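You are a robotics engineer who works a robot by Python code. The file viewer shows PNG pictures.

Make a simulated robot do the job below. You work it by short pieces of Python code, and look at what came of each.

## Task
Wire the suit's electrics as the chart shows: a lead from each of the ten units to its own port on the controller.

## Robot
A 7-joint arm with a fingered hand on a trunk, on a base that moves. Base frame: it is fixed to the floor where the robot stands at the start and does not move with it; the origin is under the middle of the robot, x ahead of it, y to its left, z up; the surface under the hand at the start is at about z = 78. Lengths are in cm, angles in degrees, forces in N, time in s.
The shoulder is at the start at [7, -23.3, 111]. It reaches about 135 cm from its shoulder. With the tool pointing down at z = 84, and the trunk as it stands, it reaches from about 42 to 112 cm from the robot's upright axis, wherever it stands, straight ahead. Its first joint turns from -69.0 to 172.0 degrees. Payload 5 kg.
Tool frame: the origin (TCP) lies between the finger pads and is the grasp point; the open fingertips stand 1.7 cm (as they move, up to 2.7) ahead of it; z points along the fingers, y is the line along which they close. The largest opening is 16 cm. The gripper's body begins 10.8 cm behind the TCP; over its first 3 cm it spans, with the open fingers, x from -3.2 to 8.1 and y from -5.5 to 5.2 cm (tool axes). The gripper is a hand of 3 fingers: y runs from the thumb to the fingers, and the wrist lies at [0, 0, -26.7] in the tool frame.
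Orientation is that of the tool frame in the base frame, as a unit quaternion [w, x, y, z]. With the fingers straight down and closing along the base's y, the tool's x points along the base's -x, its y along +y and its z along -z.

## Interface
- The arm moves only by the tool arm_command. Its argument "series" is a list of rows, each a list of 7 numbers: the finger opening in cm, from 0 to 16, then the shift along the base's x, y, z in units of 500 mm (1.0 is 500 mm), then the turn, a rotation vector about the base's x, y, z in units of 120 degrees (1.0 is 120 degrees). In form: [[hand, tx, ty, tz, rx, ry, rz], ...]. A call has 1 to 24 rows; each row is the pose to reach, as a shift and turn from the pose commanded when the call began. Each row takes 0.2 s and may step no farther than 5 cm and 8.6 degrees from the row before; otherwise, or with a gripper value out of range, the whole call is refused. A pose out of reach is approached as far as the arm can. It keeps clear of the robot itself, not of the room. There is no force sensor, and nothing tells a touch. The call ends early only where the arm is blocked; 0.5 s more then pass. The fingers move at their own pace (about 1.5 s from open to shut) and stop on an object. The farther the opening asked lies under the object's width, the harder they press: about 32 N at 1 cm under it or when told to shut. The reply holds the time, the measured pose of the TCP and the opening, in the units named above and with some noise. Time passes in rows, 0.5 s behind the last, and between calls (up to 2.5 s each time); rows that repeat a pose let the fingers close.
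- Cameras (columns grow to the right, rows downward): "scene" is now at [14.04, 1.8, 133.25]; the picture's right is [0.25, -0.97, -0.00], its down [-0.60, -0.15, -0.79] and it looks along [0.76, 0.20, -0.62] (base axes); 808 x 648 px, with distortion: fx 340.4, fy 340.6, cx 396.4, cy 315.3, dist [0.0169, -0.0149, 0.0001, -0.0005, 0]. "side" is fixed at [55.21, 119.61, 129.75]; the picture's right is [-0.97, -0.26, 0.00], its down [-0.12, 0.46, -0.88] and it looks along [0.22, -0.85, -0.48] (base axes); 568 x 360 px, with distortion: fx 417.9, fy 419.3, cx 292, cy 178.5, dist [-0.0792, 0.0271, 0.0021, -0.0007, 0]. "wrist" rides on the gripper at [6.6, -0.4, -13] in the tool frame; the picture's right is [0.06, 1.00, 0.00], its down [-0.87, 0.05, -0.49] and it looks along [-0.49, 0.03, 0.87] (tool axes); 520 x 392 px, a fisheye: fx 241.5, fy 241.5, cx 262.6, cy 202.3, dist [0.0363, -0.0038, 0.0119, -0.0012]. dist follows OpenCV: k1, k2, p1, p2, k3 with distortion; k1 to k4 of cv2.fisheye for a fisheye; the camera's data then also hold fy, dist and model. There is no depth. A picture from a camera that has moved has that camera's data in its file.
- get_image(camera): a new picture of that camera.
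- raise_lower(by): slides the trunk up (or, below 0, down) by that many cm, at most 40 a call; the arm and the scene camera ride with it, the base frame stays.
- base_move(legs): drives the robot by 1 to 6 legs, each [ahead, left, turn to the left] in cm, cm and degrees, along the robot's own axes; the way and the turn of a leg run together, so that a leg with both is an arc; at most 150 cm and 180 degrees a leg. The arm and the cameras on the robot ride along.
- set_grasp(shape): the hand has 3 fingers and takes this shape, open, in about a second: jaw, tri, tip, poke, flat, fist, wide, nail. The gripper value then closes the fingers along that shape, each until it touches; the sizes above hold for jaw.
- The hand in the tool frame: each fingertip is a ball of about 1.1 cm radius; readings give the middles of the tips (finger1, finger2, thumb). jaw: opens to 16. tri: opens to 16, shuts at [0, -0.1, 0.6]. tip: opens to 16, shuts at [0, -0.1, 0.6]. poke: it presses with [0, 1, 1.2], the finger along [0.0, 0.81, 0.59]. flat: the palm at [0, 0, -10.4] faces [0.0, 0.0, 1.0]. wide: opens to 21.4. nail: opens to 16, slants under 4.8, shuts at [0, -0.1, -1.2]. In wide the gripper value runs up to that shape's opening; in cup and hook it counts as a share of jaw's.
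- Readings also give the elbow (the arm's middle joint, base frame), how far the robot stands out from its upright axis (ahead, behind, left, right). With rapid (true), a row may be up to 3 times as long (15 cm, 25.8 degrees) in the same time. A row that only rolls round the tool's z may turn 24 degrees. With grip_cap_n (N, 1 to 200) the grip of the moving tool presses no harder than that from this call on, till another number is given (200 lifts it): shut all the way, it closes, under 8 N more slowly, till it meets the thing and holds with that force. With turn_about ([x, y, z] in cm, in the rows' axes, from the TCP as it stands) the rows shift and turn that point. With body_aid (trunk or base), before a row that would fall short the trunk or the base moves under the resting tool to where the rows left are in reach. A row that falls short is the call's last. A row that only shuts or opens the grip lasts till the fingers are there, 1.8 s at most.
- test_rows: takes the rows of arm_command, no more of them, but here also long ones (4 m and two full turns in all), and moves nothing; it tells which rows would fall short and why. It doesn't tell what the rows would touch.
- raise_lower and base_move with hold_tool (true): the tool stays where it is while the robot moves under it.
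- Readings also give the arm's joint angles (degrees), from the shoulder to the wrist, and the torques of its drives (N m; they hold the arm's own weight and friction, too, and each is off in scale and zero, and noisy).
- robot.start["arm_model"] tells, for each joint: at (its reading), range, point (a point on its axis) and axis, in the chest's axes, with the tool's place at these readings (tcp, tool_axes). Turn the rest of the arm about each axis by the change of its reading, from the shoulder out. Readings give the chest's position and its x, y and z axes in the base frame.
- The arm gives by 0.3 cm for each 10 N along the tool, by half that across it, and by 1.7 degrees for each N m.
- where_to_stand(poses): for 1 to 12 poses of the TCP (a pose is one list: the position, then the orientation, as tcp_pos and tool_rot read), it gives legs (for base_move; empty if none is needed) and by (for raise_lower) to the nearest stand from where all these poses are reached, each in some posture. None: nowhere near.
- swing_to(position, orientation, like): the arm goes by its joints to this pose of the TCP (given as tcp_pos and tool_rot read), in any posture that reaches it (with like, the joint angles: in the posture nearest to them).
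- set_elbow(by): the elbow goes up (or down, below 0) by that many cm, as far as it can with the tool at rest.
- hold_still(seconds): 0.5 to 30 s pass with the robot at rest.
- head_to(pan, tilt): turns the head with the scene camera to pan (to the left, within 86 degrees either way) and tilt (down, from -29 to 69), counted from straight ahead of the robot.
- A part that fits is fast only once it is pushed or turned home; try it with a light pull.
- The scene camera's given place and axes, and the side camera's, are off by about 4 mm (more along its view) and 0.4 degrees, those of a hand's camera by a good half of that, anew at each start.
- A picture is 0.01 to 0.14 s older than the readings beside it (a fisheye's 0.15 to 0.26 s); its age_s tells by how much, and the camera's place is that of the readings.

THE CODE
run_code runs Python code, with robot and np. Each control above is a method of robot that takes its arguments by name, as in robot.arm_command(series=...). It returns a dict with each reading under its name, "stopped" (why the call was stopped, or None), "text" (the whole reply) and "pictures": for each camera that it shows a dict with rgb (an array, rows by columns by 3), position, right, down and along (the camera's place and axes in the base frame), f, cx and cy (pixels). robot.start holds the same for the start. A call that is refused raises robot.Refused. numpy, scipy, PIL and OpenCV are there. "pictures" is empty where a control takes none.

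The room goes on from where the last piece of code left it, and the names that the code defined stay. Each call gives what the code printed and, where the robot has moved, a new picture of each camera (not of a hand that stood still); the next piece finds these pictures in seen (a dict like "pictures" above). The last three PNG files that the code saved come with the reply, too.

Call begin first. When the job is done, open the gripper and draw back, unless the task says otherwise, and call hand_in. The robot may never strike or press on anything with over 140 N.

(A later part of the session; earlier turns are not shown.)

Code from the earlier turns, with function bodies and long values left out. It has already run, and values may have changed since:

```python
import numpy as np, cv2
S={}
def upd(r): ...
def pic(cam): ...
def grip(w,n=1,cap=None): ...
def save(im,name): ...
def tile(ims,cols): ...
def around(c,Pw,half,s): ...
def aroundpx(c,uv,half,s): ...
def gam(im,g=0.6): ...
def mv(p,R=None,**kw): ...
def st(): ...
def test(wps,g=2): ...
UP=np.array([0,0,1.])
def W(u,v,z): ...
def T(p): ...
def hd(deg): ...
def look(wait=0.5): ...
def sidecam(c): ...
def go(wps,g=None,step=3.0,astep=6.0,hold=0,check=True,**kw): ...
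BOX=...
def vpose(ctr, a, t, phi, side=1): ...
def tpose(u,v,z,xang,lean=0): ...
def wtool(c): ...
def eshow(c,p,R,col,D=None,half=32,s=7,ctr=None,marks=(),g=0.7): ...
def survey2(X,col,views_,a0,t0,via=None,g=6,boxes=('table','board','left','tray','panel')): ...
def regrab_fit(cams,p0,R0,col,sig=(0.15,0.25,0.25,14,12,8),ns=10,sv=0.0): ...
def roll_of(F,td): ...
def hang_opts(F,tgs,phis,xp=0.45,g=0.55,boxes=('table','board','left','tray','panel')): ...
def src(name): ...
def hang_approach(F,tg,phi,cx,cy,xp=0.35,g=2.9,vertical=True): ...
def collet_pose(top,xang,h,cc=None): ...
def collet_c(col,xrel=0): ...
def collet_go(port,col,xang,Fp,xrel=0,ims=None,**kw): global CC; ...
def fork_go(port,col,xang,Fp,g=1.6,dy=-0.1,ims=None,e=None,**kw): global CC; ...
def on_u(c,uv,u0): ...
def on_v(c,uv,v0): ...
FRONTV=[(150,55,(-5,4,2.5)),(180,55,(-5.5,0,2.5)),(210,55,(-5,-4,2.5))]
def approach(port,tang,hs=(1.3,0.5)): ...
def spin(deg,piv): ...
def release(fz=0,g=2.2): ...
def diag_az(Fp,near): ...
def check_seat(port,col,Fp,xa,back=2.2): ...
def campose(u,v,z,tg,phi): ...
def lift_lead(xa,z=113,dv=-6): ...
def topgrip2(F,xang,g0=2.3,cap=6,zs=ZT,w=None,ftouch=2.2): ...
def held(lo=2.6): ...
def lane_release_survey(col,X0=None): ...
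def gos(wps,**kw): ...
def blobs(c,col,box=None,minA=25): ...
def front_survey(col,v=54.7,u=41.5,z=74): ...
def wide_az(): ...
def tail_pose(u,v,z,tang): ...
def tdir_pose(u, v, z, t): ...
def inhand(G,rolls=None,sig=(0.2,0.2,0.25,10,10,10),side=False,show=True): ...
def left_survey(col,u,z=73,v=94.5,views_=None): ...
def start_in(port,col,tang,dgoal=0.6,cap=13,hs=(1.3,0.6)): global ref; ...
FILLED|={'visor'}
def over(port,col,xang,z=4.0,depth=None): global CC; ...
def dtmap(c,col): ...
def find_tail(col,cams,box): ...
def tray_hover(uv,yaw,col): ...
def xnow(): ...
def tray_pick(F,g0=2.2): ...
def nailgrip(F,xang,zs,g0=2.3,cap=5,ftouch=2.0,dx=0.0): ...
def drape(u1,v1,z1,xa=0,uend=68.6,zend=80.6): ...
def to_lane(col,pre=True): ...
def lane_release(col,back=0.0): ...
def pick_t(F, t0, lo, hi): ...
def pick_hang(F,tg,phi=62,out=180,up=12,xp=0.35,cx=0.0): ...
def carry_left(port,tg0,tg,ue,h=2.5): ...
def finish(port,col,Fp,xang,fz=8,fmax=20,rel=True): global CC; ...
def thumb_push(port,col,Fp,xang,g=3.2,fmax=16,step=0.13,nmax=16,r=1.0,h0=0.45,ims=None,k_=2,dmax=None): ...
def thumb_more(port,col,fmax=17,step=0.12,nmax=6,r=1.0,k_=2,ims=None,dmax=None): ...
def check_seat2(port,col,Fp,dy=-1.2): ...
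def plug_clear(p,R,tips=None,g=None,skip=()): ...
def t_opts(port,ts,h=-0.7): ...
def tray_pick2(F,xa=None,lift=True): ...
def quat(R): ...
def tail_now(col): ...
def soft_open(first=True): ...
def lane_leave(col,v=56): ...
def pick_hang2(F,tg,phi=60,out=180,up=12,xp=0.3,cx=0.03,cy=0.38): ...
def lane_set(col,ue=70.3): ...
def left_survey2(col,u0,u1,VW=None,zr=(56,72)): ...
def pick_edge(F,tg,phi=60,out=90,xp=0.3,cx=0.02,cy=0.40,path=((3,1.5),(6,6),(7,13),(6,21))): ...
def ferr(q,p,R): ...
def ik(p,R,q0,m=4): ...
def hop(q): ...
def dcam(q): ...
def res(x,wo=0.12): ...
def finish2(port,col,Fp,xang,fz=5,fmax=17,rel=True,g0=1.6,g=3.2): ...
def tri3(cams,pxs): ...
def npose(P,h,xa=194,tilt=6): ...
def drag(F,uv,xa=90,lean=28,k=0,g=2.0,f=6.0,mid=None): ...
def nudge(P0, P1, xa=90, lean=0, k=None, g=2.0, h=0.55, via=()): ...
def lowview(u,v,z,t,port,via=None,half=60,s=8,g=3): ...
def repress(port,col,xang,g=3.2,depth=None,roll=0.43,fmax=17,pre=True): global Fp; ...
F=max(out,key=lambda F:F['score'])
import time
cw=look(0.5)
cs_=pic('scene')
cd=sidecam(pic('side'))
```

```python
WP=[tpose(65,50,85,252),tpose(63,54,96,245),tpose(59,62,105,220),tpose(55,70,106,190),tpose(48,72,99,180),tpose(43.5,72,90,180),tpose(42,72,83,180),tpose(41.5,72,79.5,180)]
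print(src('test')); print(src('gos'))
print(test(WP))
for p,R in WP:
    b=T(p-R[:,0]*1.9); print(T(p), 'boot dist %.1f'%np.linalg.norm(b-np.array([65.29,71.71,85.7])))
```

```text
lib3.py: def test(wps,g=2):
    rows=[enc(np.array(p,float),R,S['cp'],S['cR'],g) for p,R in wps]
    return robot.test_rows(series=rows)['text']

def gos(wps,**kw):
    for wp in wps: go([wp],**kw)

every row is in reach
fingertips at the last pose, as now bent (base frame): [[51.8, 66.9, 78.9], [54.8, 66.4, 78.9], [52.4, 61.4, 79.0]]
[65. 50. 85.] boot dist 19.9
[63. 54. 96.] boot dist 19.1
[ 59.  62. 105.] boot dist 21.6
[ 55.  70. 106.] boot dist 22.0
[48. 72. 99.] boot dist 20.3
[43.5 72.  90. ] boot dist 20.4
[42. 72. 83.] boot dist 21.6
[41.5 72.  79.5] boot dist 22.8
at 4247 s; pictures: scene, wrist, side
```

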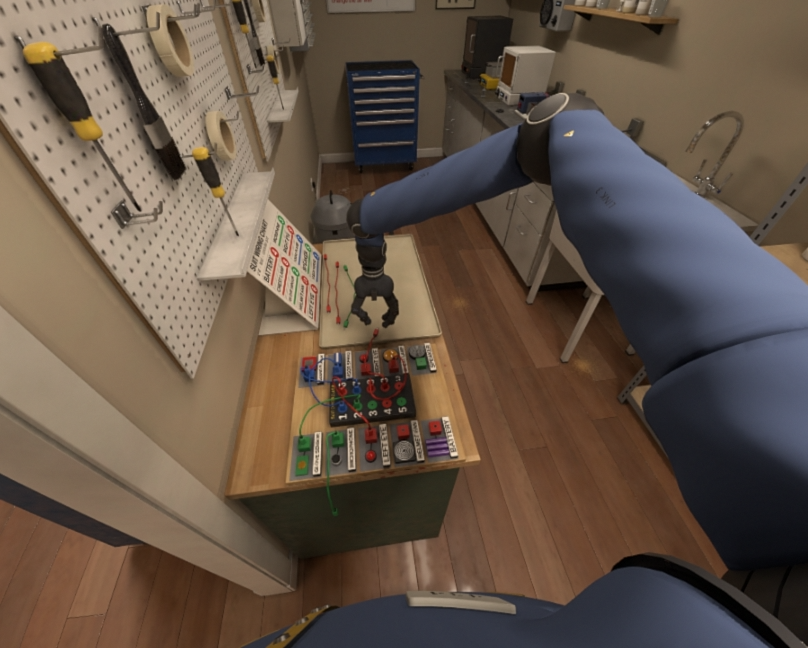

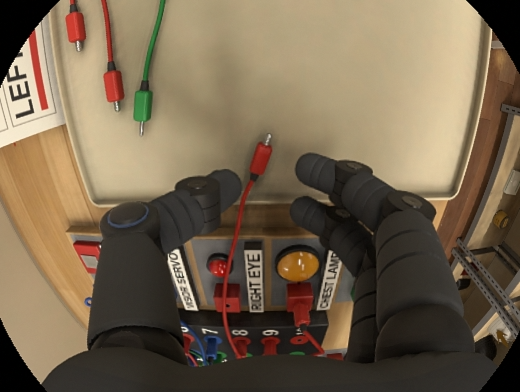

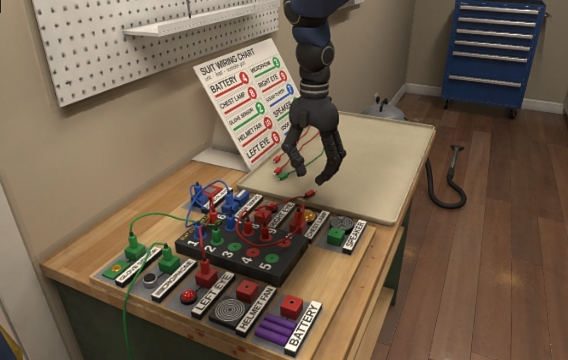

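```python
ok=tray_pick2(F,xa=251,lift=False); print(ok)
```

```text
nail k 8 f 6.6 z -0.19 [[1.43, -1.28], [1.48, -1.21], [-1.82, -1.37]] [[1.43, -1.28], [1.48, -1.21], [-1.81, -1.33]]
[ 1.43  1.48 -1.81]
True
at 4273 s; pictures: scene, wrist, side, b.png
```

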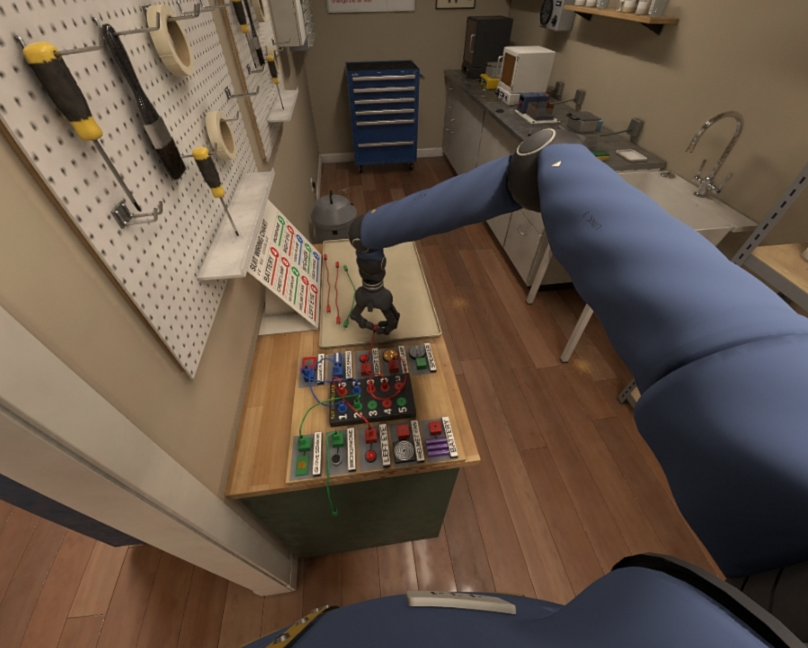

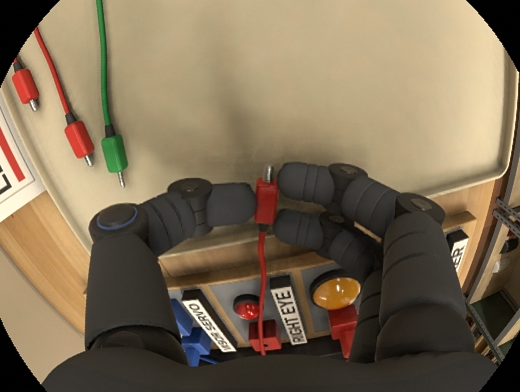

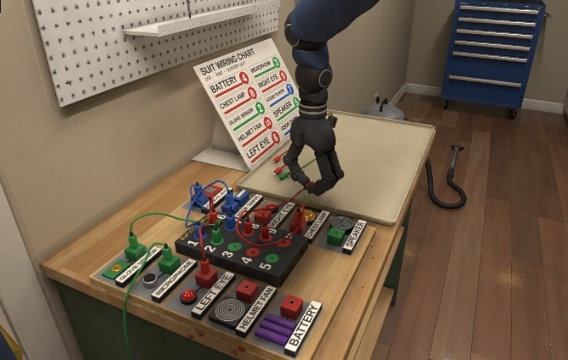

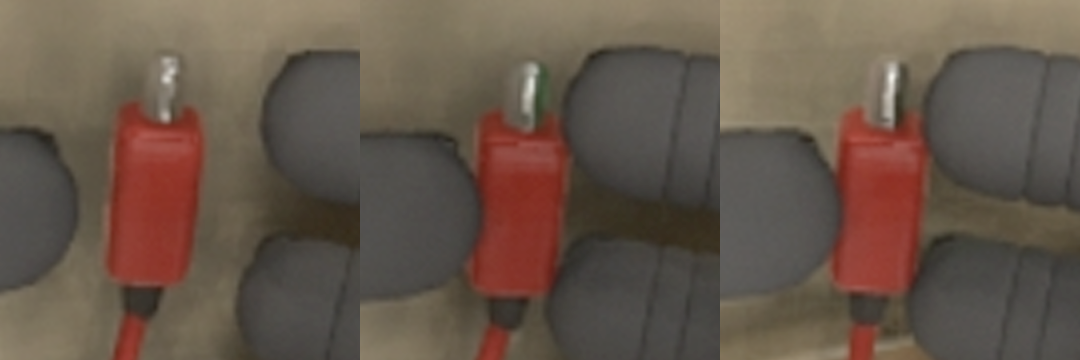

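```python
for wp in WP[:4]:
    go([wp],step=1.5,astep=4); assert held()
cs_=pic('scene'); cd=sidecam(pic('side'))
save(tile([around(cs_,W(60,70,92),70,5),around(cd,W(60,70,92),70,5)],2),'a.png'); st()
```

```text
t 4280.4 p [ 65.89  59.89 106.05] err [ 0.09 -0.07  0.05] [ 0.34 -0.11  0.07] q [ 111.4   34.6 -115.6  118.   -70.5    9.3  -19. ] g 0.9
at 4280 s; pictures: scene, wrist, side, a.png
```

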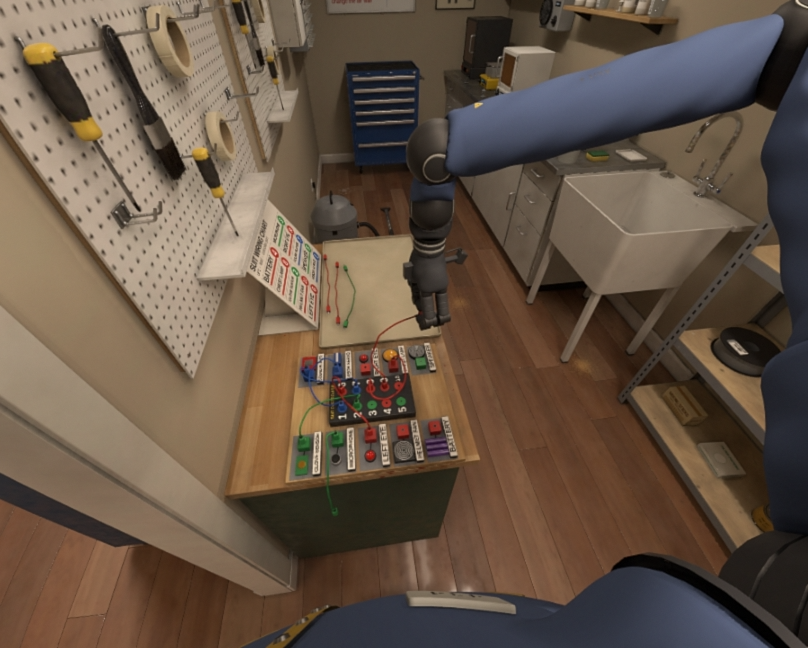

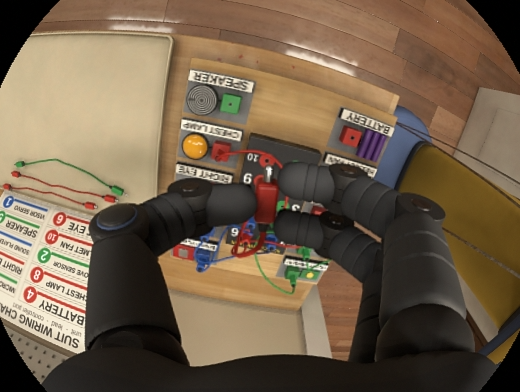

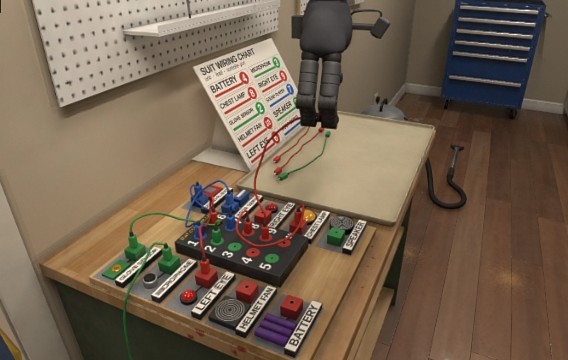

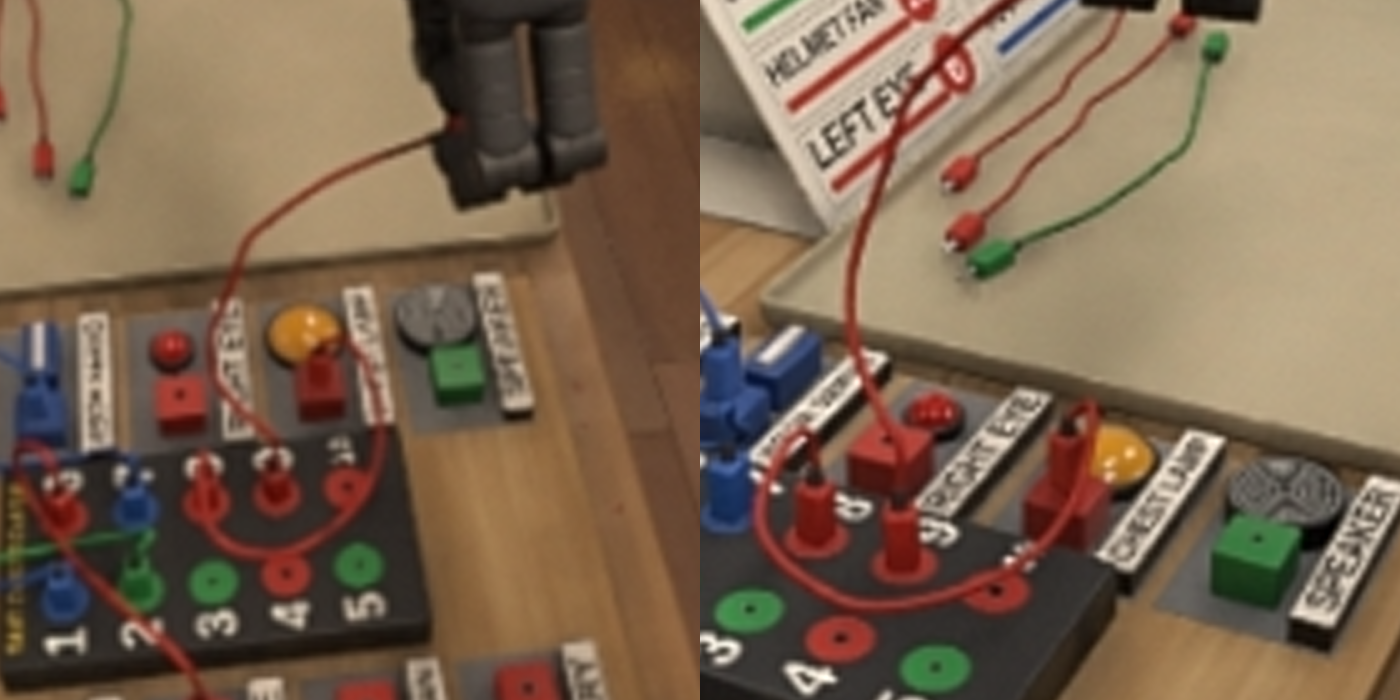

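```python
for wp in [tpose(46.5,72,101,180),tpose(41.5,72,92,180),tpose(39.5,72,84,180),tpose(39.5,72,80,180)]:
    go([wp],step=1.3,astep=4); assert held()
cs_=pic('scene'); cd=sidecam(pic('side'))
save(tile([around(cs_,W(54,72,82),70,5),around(cd,W(54,72,82),90,4)],2),'a.png'); st()
```

```text
t 4287.3 p [50.86 64.46 80.01] err [ 0.02 -0.03  0.01] [-0.01 -0.11 -0.14] q [  90.7   47.  -122.6  110.2  -59.3  -10.3  -29.7] g 0.93
at 4287 s; pictures: scene, wrist, side, a.png
```

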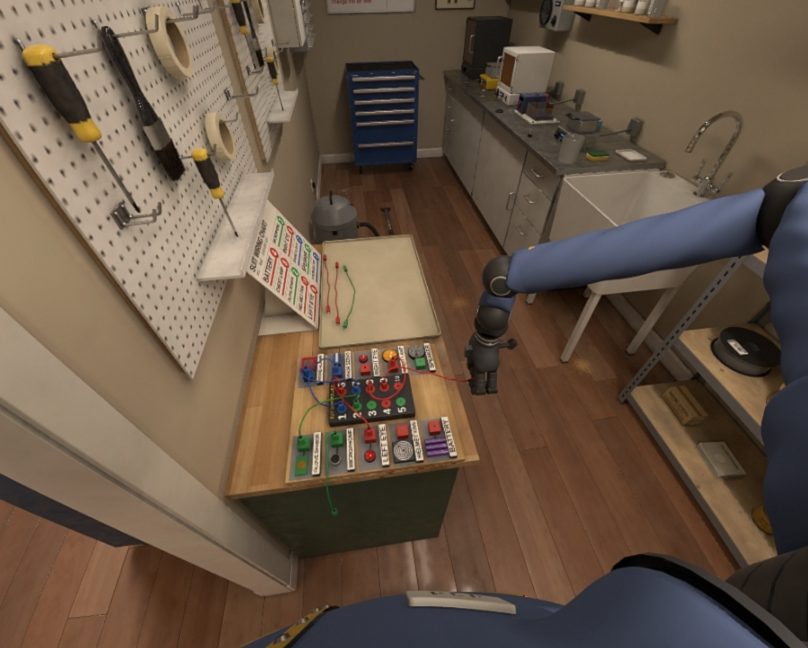

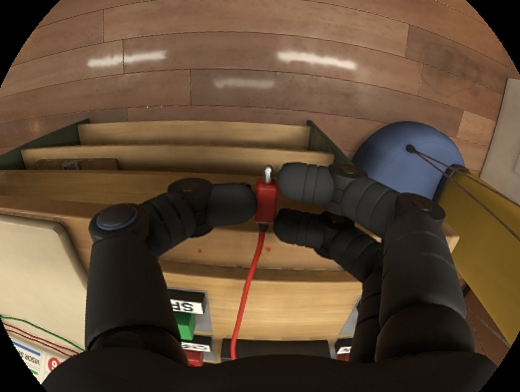

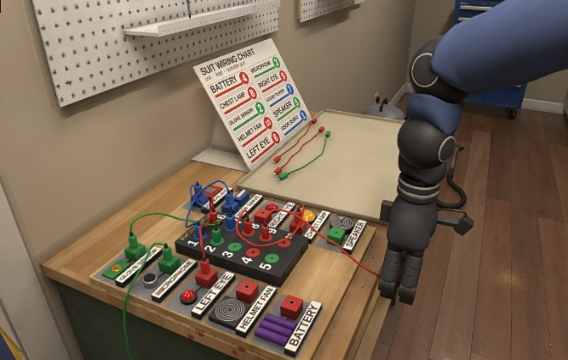

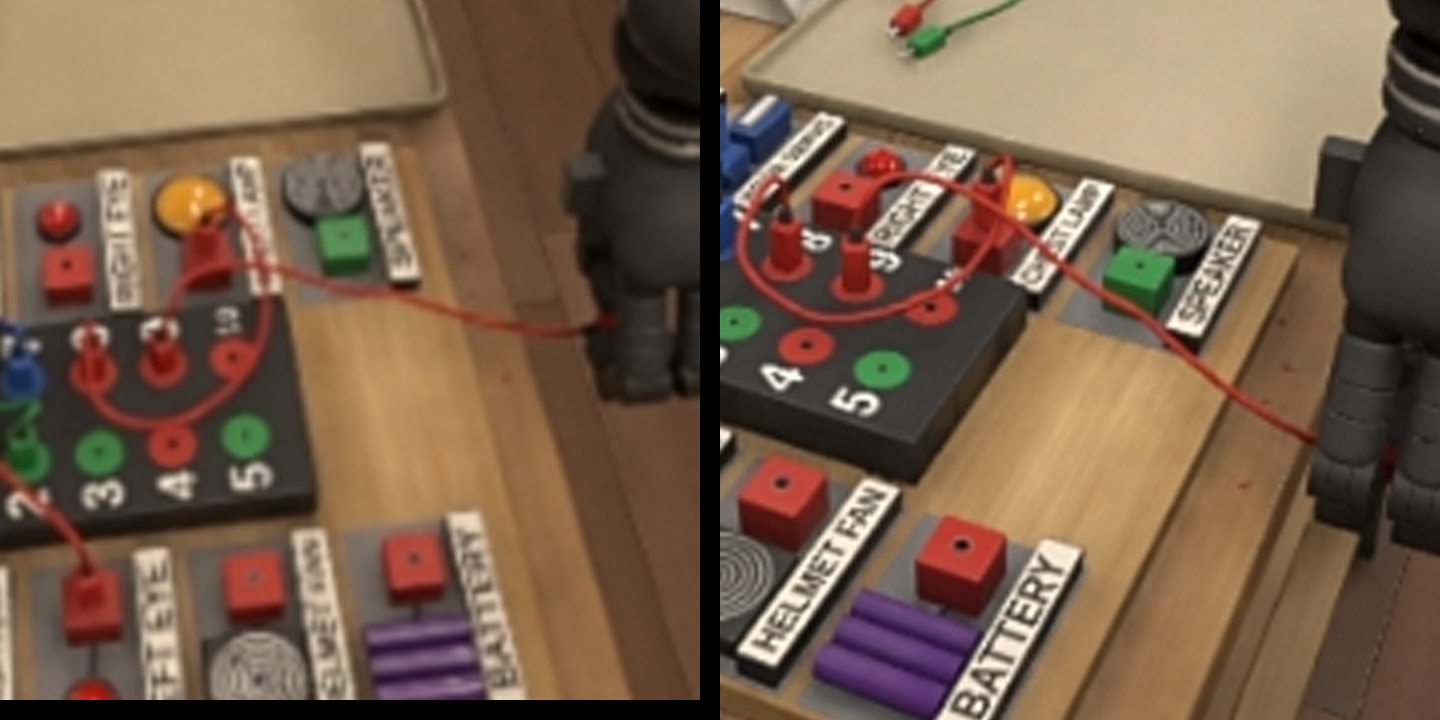

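```python
go([tpose(39.2,72,77.5,180)],step=0.8); assert held()
cs_=pic('scene'); cd=sidecam(pic('side'))
save(tile([around(cs_,W(54,72,82),70,5),around(cd,W(54,72,82),90,4)],2),'a.png'); st()
```

```text
t 4288.5 p [50.55 64.61 77.37] err [ 0.    0.07 -0.13] [-0.02 -0.23 -0.14] q [  88.2   46.4 -123.2  108.   -57.   -11.6  -31.3] g 0.93
at 4289 s; pictures: scene, wrist, side, a.png
```

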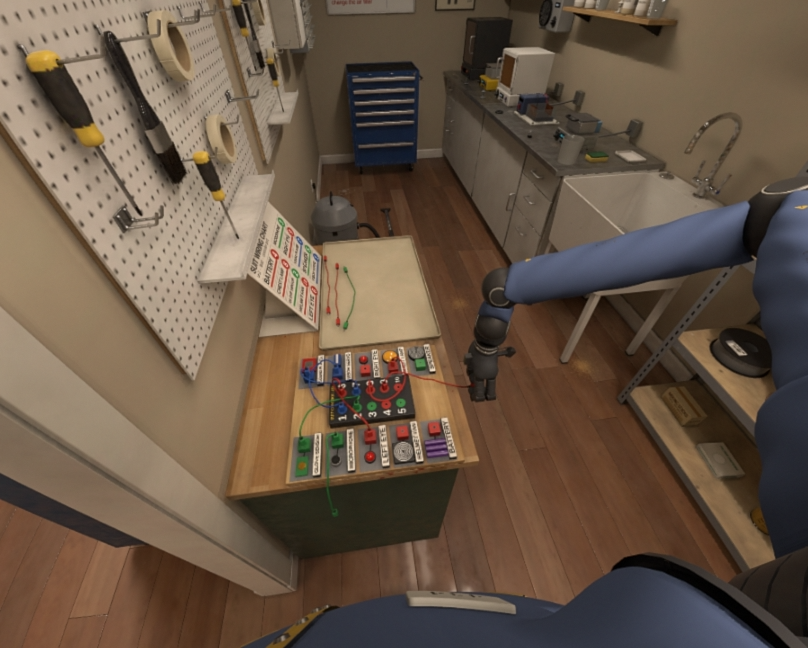

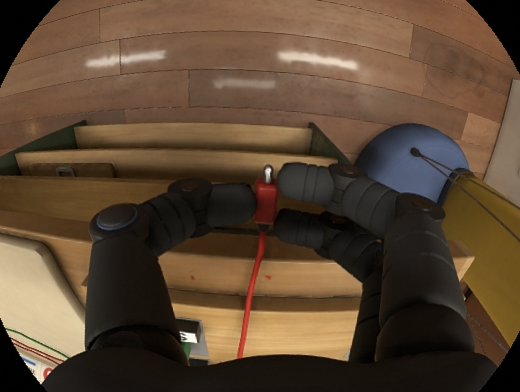

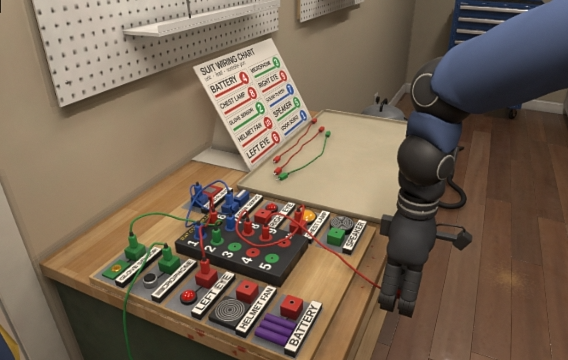

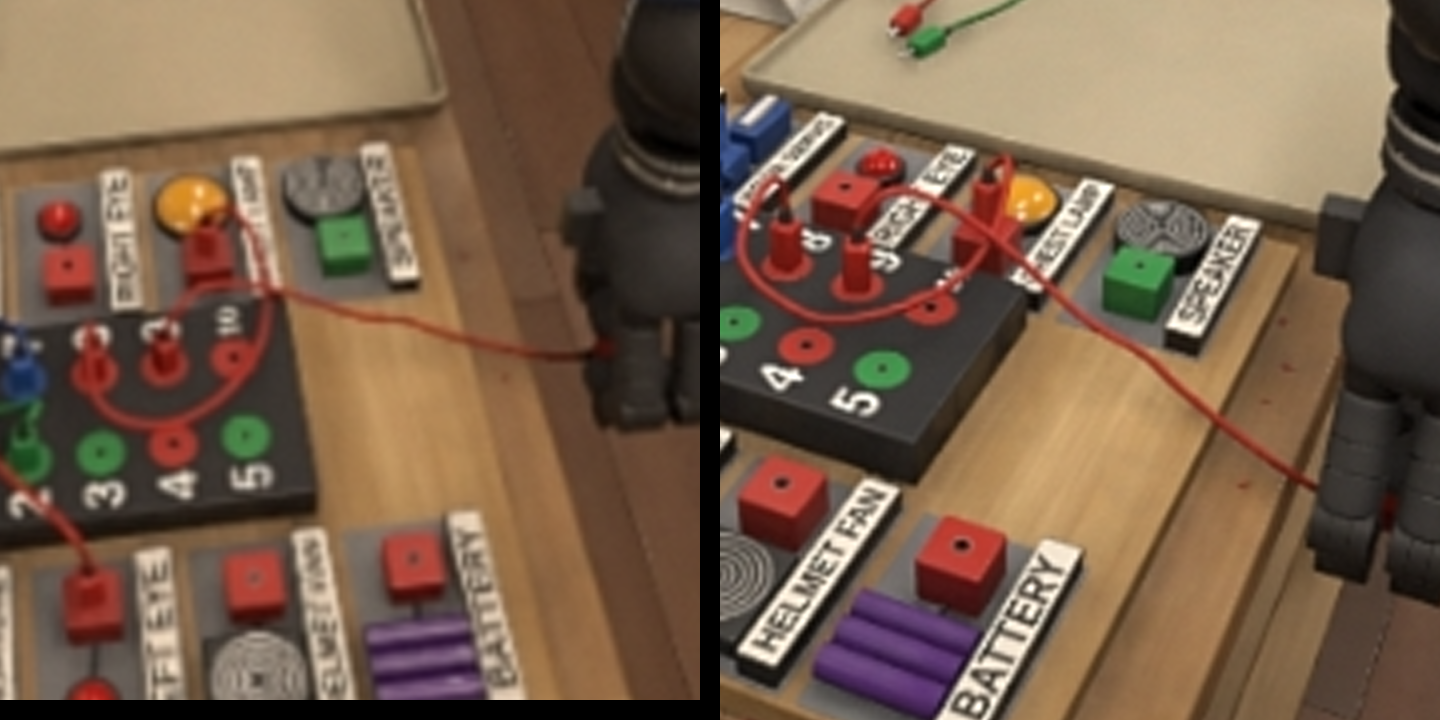

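```python
soft_open()
gos([(S['cp']+hd(180)*5,S['cR']),tpose(32,72,84,180)],step=1.5,g=3.5)
upd(robot.set_grasp(shape='jaw')); S['g']=7
mv(*vpose(W(35,72,77.5),-UP,hd(180),55),g=7); cw=look(1.0)
px,r_=blobs(cw,'r',(215,90,320,235)); X=on_u(cw,px,42); print(px,r_,T(X)); st()
```

```text
g 1.24 [ 1.68  1.76 -1.73]
 g 1.56 [ 1.78  1.83 -1.99]
 g 1.89 [ 1.93  2.03 -2.19]
 g 2.20 [ 2.15  2.21 -2.27]
(255.0, 208.0) 7.639999866485596 [42.   71.14 75.92]
t 4301.0 p [46.15 65.17 77.97] err [0.08 0.03 0.02] [-0.01 -0.05 -0.01] q [  81.9   63.4 -119.9   99.6  -33.7   19.3  -54.1] g 7.04
at 4301 s; pictures: scene, wrist, side, b.png
```

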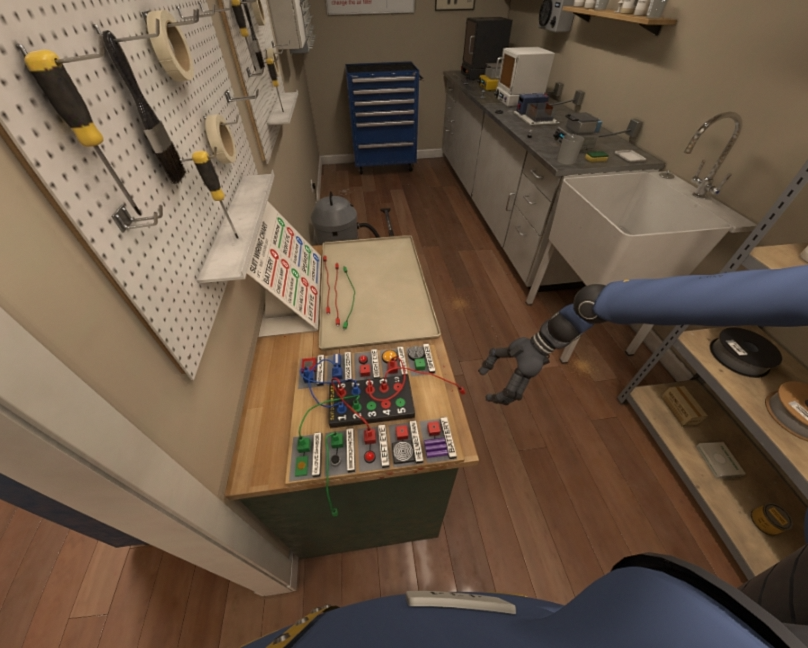

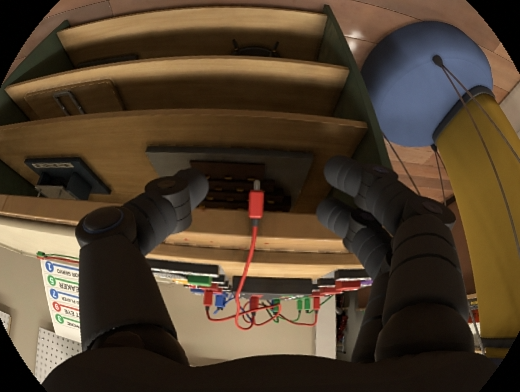

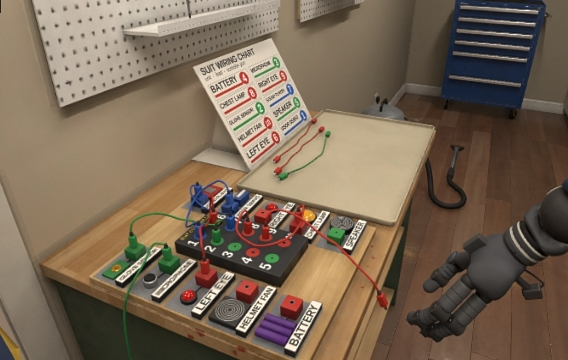

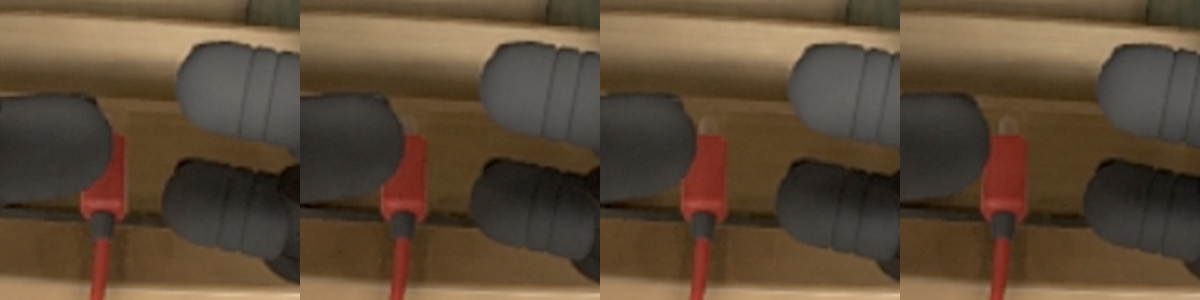

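```python
a0=-UP*0.85+hd(180)*0.5; a0/=np.linalg.norm(a0)
F=survey2(W(41.6,71.1,75.8),'r',FRONTV,a0,hd(180),g=7)
print(T(F['p']),T(F['R'][:,0]),T(F['R'][:,1]),T(F['R'][:,2]))
hang_opts(F,(165,180,195,210),(50,55,60),xp=0.35)
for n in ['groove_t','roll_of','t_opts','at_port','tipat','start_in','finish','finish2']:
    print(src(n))
```

```text
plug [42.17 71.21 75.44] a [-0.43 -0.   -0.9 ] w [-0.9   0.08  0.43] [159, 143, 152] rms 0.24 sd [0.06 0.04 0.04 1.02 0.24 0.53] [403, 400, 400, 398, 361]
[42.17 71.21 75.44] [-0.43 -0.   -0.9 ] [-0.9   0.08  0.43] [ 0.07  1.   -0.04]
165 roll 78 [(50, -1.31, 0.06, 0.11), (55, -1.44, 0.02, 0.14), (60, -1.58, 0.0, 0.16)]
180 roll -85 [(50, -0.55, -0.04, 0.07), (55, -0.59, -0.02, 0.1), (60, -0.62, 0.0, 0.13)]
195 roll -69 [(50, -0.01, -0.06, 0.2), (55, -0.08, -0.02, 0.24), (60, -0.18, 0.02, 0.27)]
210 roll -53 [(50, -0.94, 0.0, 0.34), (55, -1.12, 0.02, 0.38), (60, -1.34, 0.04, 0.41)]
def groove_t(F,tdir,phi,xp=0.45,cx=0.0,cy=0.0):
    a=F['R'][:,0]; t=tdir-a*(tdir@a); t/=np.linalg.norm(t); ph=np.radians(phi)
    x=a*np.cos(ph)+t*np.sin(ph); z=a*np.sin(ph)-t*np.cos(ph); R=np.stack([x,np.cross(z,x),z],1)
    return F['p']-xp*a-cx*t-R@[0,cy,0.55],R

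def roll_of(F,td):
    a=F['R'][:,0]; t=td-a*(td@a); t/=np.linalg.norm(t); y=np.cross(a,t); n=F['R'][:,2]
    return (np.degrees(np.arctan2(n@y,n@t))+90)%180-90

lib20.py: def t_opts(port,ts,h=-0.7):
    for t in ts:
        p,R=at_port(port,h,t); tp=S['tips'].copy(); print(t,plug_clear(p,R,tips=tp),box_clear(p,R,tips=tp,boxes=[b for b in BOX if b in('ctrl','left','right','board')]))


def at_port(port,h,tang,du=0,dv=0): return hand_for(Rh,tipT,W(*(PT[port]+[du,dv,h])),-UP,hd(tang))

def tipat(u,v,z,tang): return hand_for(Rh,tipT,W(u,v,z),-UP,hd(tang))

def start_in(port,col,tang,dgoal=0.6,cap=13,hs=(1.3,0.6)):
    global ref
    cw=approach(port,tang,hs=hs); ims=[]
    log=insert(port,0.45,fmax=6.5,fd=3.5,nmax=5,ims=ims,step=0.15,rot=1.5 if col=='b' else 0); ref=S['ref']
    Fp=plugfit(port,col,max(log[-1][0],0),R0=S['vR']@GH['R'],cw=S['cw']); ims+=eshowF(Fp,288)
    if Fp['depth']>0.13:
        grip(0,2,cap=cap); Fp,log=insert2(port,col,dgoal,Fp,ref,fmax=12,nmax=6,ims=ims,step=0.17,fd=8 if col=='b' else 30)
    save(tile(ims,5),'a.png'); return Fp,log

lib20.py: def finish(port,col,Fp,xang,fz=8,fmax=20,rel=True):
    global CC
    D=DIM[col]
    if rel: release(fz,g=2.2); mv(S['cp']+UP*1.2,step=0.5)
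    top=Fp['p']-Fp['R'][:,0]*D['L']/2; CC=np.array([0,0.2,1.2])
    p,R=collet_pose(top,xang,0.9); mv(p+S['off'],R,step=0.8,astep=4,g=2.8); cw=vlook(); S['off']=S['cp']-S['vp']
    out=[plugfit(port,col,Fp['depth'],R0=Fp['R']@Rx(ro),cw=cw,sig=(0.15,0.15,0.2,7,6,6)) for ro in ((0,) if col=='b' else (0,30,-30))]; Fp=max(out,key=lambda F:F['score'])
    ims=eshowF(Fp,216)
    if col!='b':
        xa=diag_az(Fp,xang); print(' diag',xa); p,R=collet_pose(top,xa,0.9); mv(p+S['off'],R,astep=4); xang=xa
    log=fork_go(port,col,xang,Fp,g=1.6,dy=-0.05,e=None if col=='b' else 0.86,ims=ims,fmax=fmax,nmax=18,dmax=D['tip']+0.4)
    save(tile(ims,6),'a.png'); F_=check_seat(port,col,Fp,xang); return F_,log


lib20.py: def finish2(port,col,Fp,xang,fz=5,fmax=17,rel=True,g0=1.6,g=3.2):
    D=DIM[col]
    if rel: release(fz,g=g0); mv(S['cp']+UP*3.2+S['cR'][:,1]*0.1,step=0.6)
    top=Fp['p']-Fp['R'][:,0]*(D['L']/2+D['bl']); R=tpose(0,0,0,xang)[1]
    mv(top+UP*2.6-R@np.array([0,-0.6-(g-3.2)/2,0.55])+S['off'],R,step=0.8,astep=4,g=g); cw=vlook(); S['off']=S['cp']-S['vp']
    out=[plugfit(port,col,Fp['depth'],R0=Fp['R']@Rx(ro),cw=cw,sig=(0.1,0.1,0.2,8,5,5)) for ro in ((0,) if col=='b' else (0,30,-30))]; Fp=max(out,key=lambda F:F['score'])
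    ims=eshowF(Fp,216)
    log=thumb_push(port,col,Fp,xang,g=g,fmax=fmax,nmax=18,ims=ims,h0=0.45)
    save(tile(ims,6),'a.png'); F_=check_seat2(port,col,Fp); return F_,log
at 4309 s; pictures: scene, wrist, side, a.png
```

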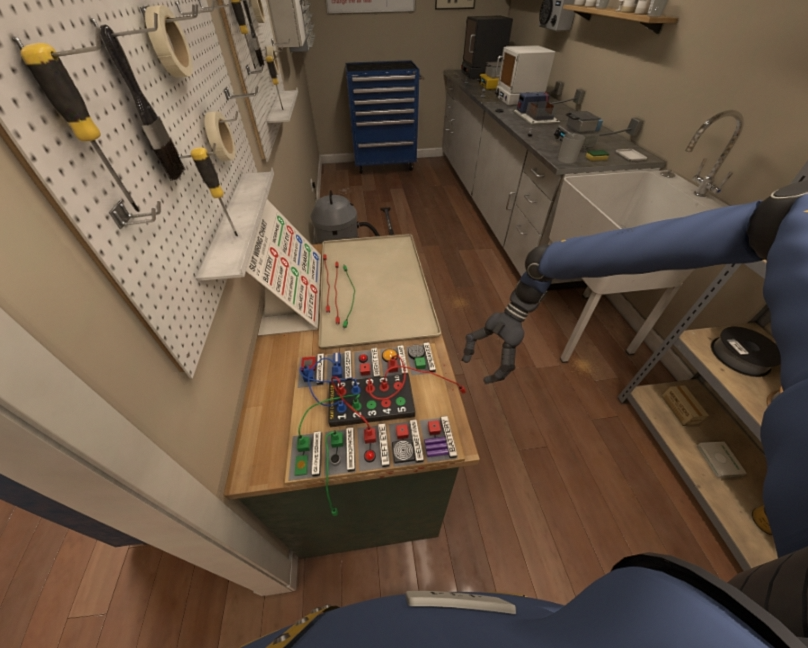

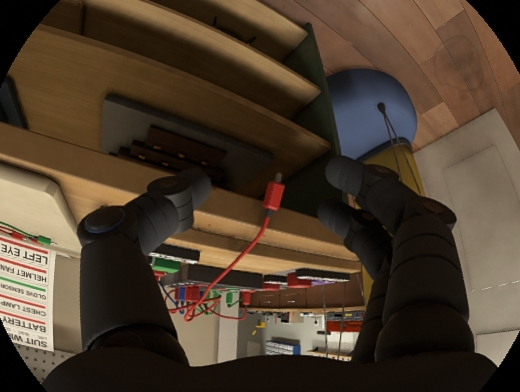

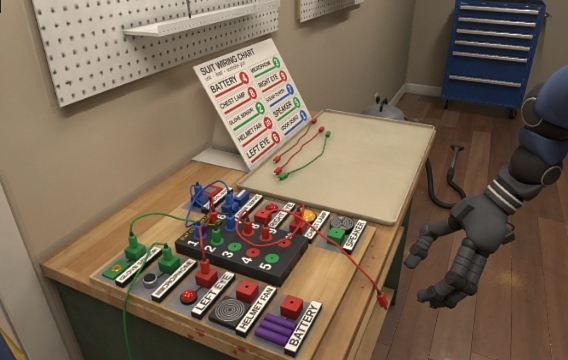

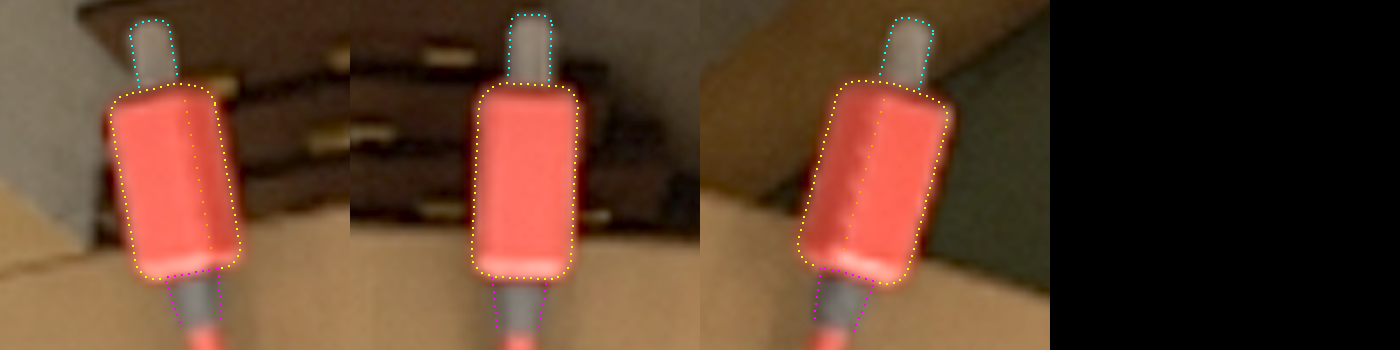

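```python
hang_opts(F,(190,193,196,199,202),(50,55,59),xp=0.35)
hang_opts(F,(196,199,202),(50,55,59),xp=0.2,g=0.4)
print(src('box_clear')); print(BOX['table'])
```

```text
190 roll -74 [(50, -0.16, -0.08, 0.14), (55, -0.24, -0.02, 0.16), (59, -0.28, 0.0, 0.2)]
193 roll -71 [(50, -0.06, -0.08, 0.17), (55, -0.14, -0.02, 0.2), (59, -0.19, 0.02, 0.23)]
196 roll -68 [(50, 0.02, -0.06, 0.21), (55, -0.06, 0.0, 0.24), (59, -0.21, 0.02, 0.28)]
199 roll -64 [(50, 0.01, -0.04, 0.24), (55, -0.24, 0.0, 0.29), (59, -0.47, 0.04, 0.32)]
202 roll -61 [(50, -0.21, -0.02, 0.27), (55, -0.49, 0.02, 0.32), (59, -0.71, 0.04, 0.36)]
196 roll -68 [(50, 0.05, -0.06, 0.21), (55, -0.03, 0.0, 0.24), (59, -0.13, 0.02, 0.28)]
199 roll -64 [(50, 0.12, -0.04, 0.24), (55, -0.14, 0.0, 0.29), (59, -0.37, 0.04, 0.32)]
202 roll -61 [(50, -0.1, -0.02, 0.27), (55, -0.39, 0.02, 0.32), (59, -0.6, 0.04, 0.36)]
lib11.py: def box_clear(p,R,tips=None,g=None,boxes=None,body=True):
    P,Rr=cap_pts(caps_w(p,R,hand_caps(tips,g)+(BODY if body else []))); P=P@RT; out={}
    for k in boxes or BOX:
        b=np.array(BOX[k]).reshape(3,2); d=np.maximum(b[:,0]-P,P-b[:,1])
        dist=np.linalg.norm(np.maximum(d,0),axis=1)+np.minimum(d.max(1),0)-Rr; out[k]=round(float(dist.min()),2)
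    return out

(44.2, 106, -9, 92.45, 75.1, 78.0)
at 4309 s; pictures: none, as the robot has not moved
```

```python
G,ims=hang_approach(F,196,54,-0.04,0.26,xp=0.3,g=2.8,vertical=False)
save(tile(ims+[gam(aroundpx(S['cw'],(271,195),60,2.5),0.6)],2),'b.png'); st(); print(S['tips'])
```

```text
refit [42.27 71.16 75.39] [-0.42 -0.   -0.91] [-0.9   0.07  0.42] [192, 158, 140, 152] 0.23
 in hand [-0.12  0.27  1.03] a [ 0.62 -0.    0.79] w [ 0.74  0.34 -0.58] [215] rms 0.21 [(np.float64(146.0), 0.0, 0.0), (np.float64(146.0), 0.0, 0.0), (np.float64(146.0), 0.0, 0.1)]
 want [0.14 0.26 0.82]
t 4316.7 p [53.35 62.77 76.31] err [-0.2  -0.01  0.13] [ 0.13 -0.37 -0.56] q [  85.7   44.6 -120.5   98.8  -55.6    5.8  -52. ] g 2.78
[[ 1.45  2.51  0.63]
 [-1.52  2.48  0.54]
 [-0.05 -2.64  0.48]]
at 4317 s; pictures: scene, wrist, side, b.png
```

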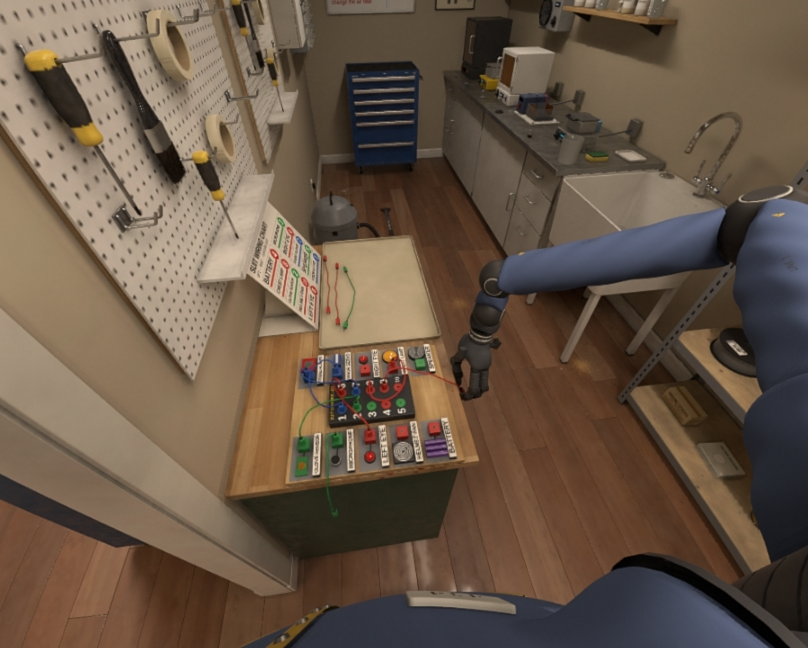

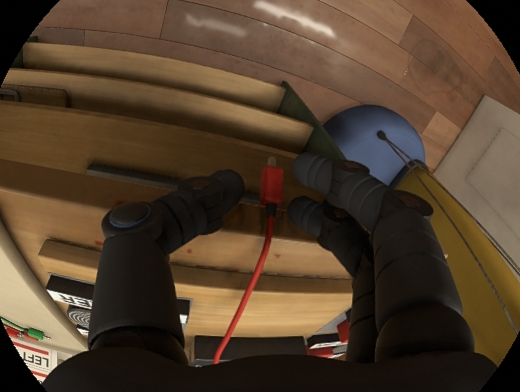

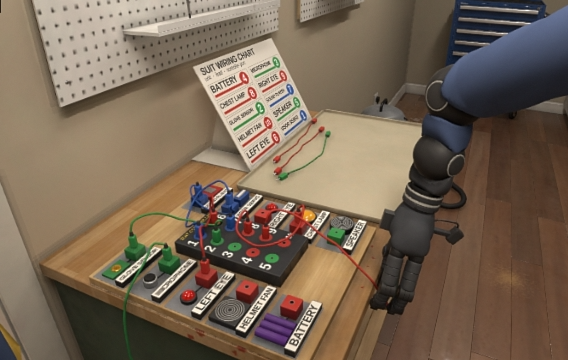

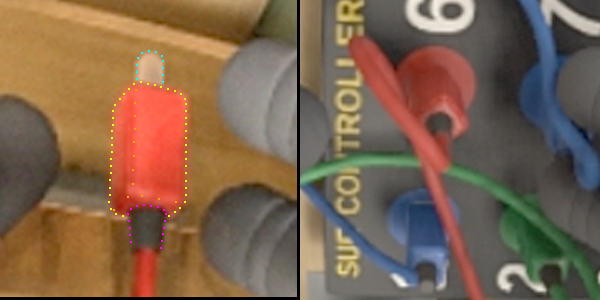

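```python
def see(G,ims,sig=(0.2,0.25,0.2,8,6,6)):
    cw=look(); ct=wtool(cw); G=regrab_fit([ct],G['p'],G['R'],G['col'],sig=sig,ns=4)
    ims.append(eshow(ct,G['p'],G['R'],G['col'],half=45,s=3.3,ctr=(271,185)))
    a=G['R'][:,0]; t=np.array([a[2],0,-a[0]]); print('   t-off %.2f'%((G['p']-[0,0,0.55])@t),'err',S['mp']-S['cp'],S['tips'][:,1]); return G
ims=[]
mv(S['cp']+hd(180)*0.2); grip(1.7,2,cap=5); G=see(G,ims)
for k in range(3):
    mv(S['cp']+S['cR'][:,1]*0.4); G['p'][1]=max(G['p'][1]-0.4,-0.35); G=see(G,ims)
save(tile(ims,4),'a.png')
```

```text
in hand [-0.15  0.27  1.06] a [0.62 0.   0.79] w [ 0.74  0.35 -0.58] [215] rms 0.18 [(np.float64(146.7), 0.0, 0.0), (np.float64(146.5), 0.0, 0.0), (np.float64(146.5), 0.0, 0.0), (np.float64(146.4), 0.0, 0.0)]
   t-off -0.43 err [ 0.04 -0.03  0.14] [ 1.89  1.91 -2.05]
 in hand [-0.14 -0.13  1.11] a [0.64 0.   0.77] w [ 0.73  0.3  -0.61] [173] rms 0.20 [(np.float64(122.7), 0.0, 0.0), (np.float64(122.7), 0.0, 0.1), (np.float64(122.7), 0.0, 0.1), (np.float64(122.7), 0.0, 0.0)]
   t-off -0.47 err [ 0.01  0.04 -0.01] [ 1.89  1.9  -1.92]
 in hand [-0.15 -0.17  1.09] a [0.61 0.11 0.78] w [ 0.76  0.18 -0.62] [164] rms 0.20 [(np.float64(116.4), 0.0, 0.0), (np.float64(116.3), 0.0, 0.1), (np.float64(116.3), 0.01, 0.2), (np.float64(116.2), 0.0, 0.1)]
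   t-off -0.45 err [0.1  0.   0.01] [ 1.89  1.9  -1.92]
 in hand [-0.29 -0.14  1.09] a [0.59 0.22 0.77] w [ 0.72  0.27 -0.64] [156] rms 0.21 [(np.float64(116.2), 0.0, 0.0), (np.float64(107.3), 0.05, 7.7), (np.float64(106.5), 0.05, 8.4), (np.float64(106.3), 0.05, 8.0)]
   t-off -0.55 err [ 0.1  -0.02  0.03] [ 1.89  1.9  -1.92]
at 4323 s; pictures: scene, wrist, side, a.png
```

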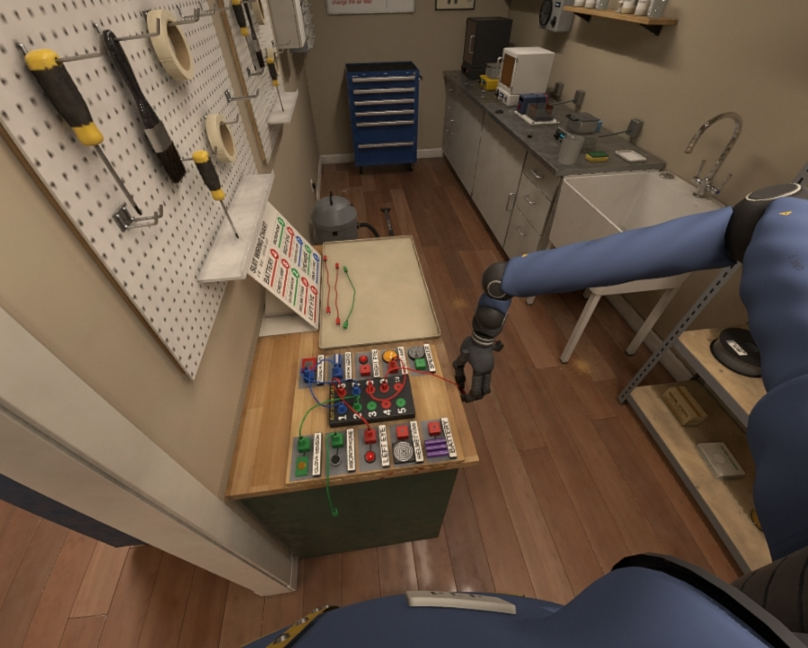

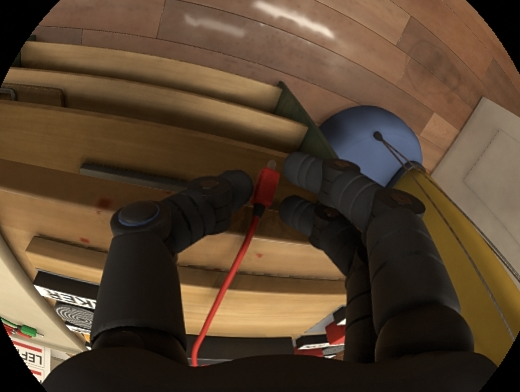

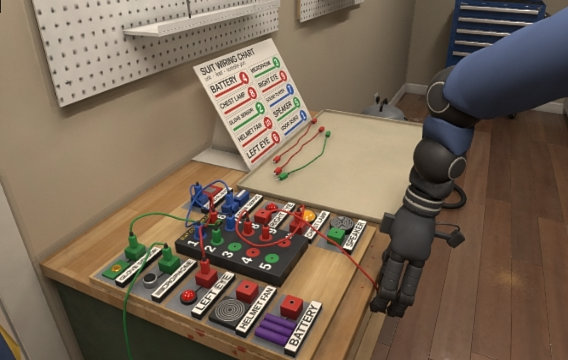

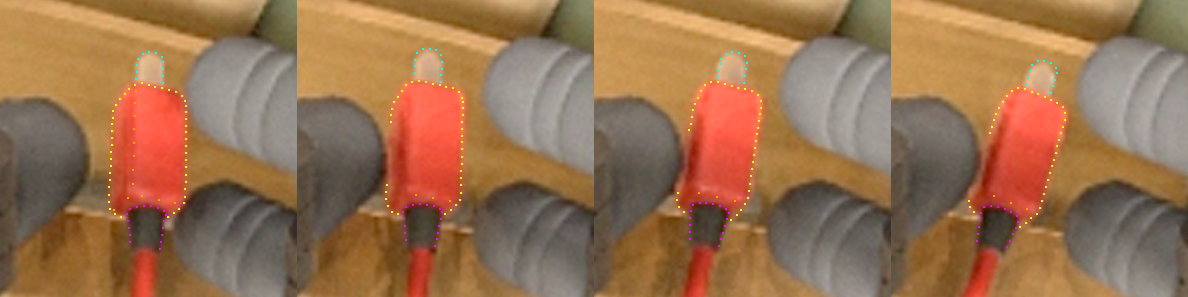

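```python
ims=[]
tt=np.array([0.79,0,-0.62])
mv(S['cp']-S['cR'][:,1]*0.45); G=see(G,ims)
mv(S['cp']-S['cR']@tt*0.25); G['p']=G['p']+tt*0.25; G=see(G,ims)
mv(S['cp']-S['cR']@tt*0.2); G['p']=G['p']+tt*0.2; G=see(G,ims)
save(tile(ims,4),'a.png')
```

```text
in hand [-0.23 -0.19  1.11] a [0.61 0.12 0.78] w [ 0.76  0.19 -0.62] [171] rms 0.21 [(np.float64(116.2), 0.0, 0.0), (np.float64(115.3), 0.01, 0.7), (np.float64(115.2), 0.0, 0.7), (np.float64(115.2), 0.0, 0.7)]
   t-off -0.52 err [-0.01  0.04 -0.03] [ 1.89  1.9  -1.92]
 in hand [-0.03 -0.14  0.93] a [0.59 0.11 0.8 ] w [ 0.8   0.09 -0.6 ] [180] rms 0.21 [(np.float64(125.7), 0.0, 0.0), (np.float64(125.6), 0.0, 0.0), (np.float64(125.6), 0.0, 0.0), (np.float64(124.9), 0.01, 0.1)]
   t-off -0.24 err [0.06 0.09 0.1 ] [ 1.89  1.89 -1.94]
 in hand [ 0.06 -0.22  0.82] a [0.58 0.08 0.81] w [ 0.81  0.03 -0.58] [200] rms 0.18 [(np.float64(140.0), 0.0, 0.0), (np.float64(140.0), 0.0, 0.0), (np.float64(132.8), 0.01, 1.8), (np.float64(132.8), 0.01, 1.8)]
   t-off -0.10 err [-0.2  -0.03  0.12] [ 1.89  1.92 -2.05]
at 4326 s; pictures: scene, wrist, side, a.png
```

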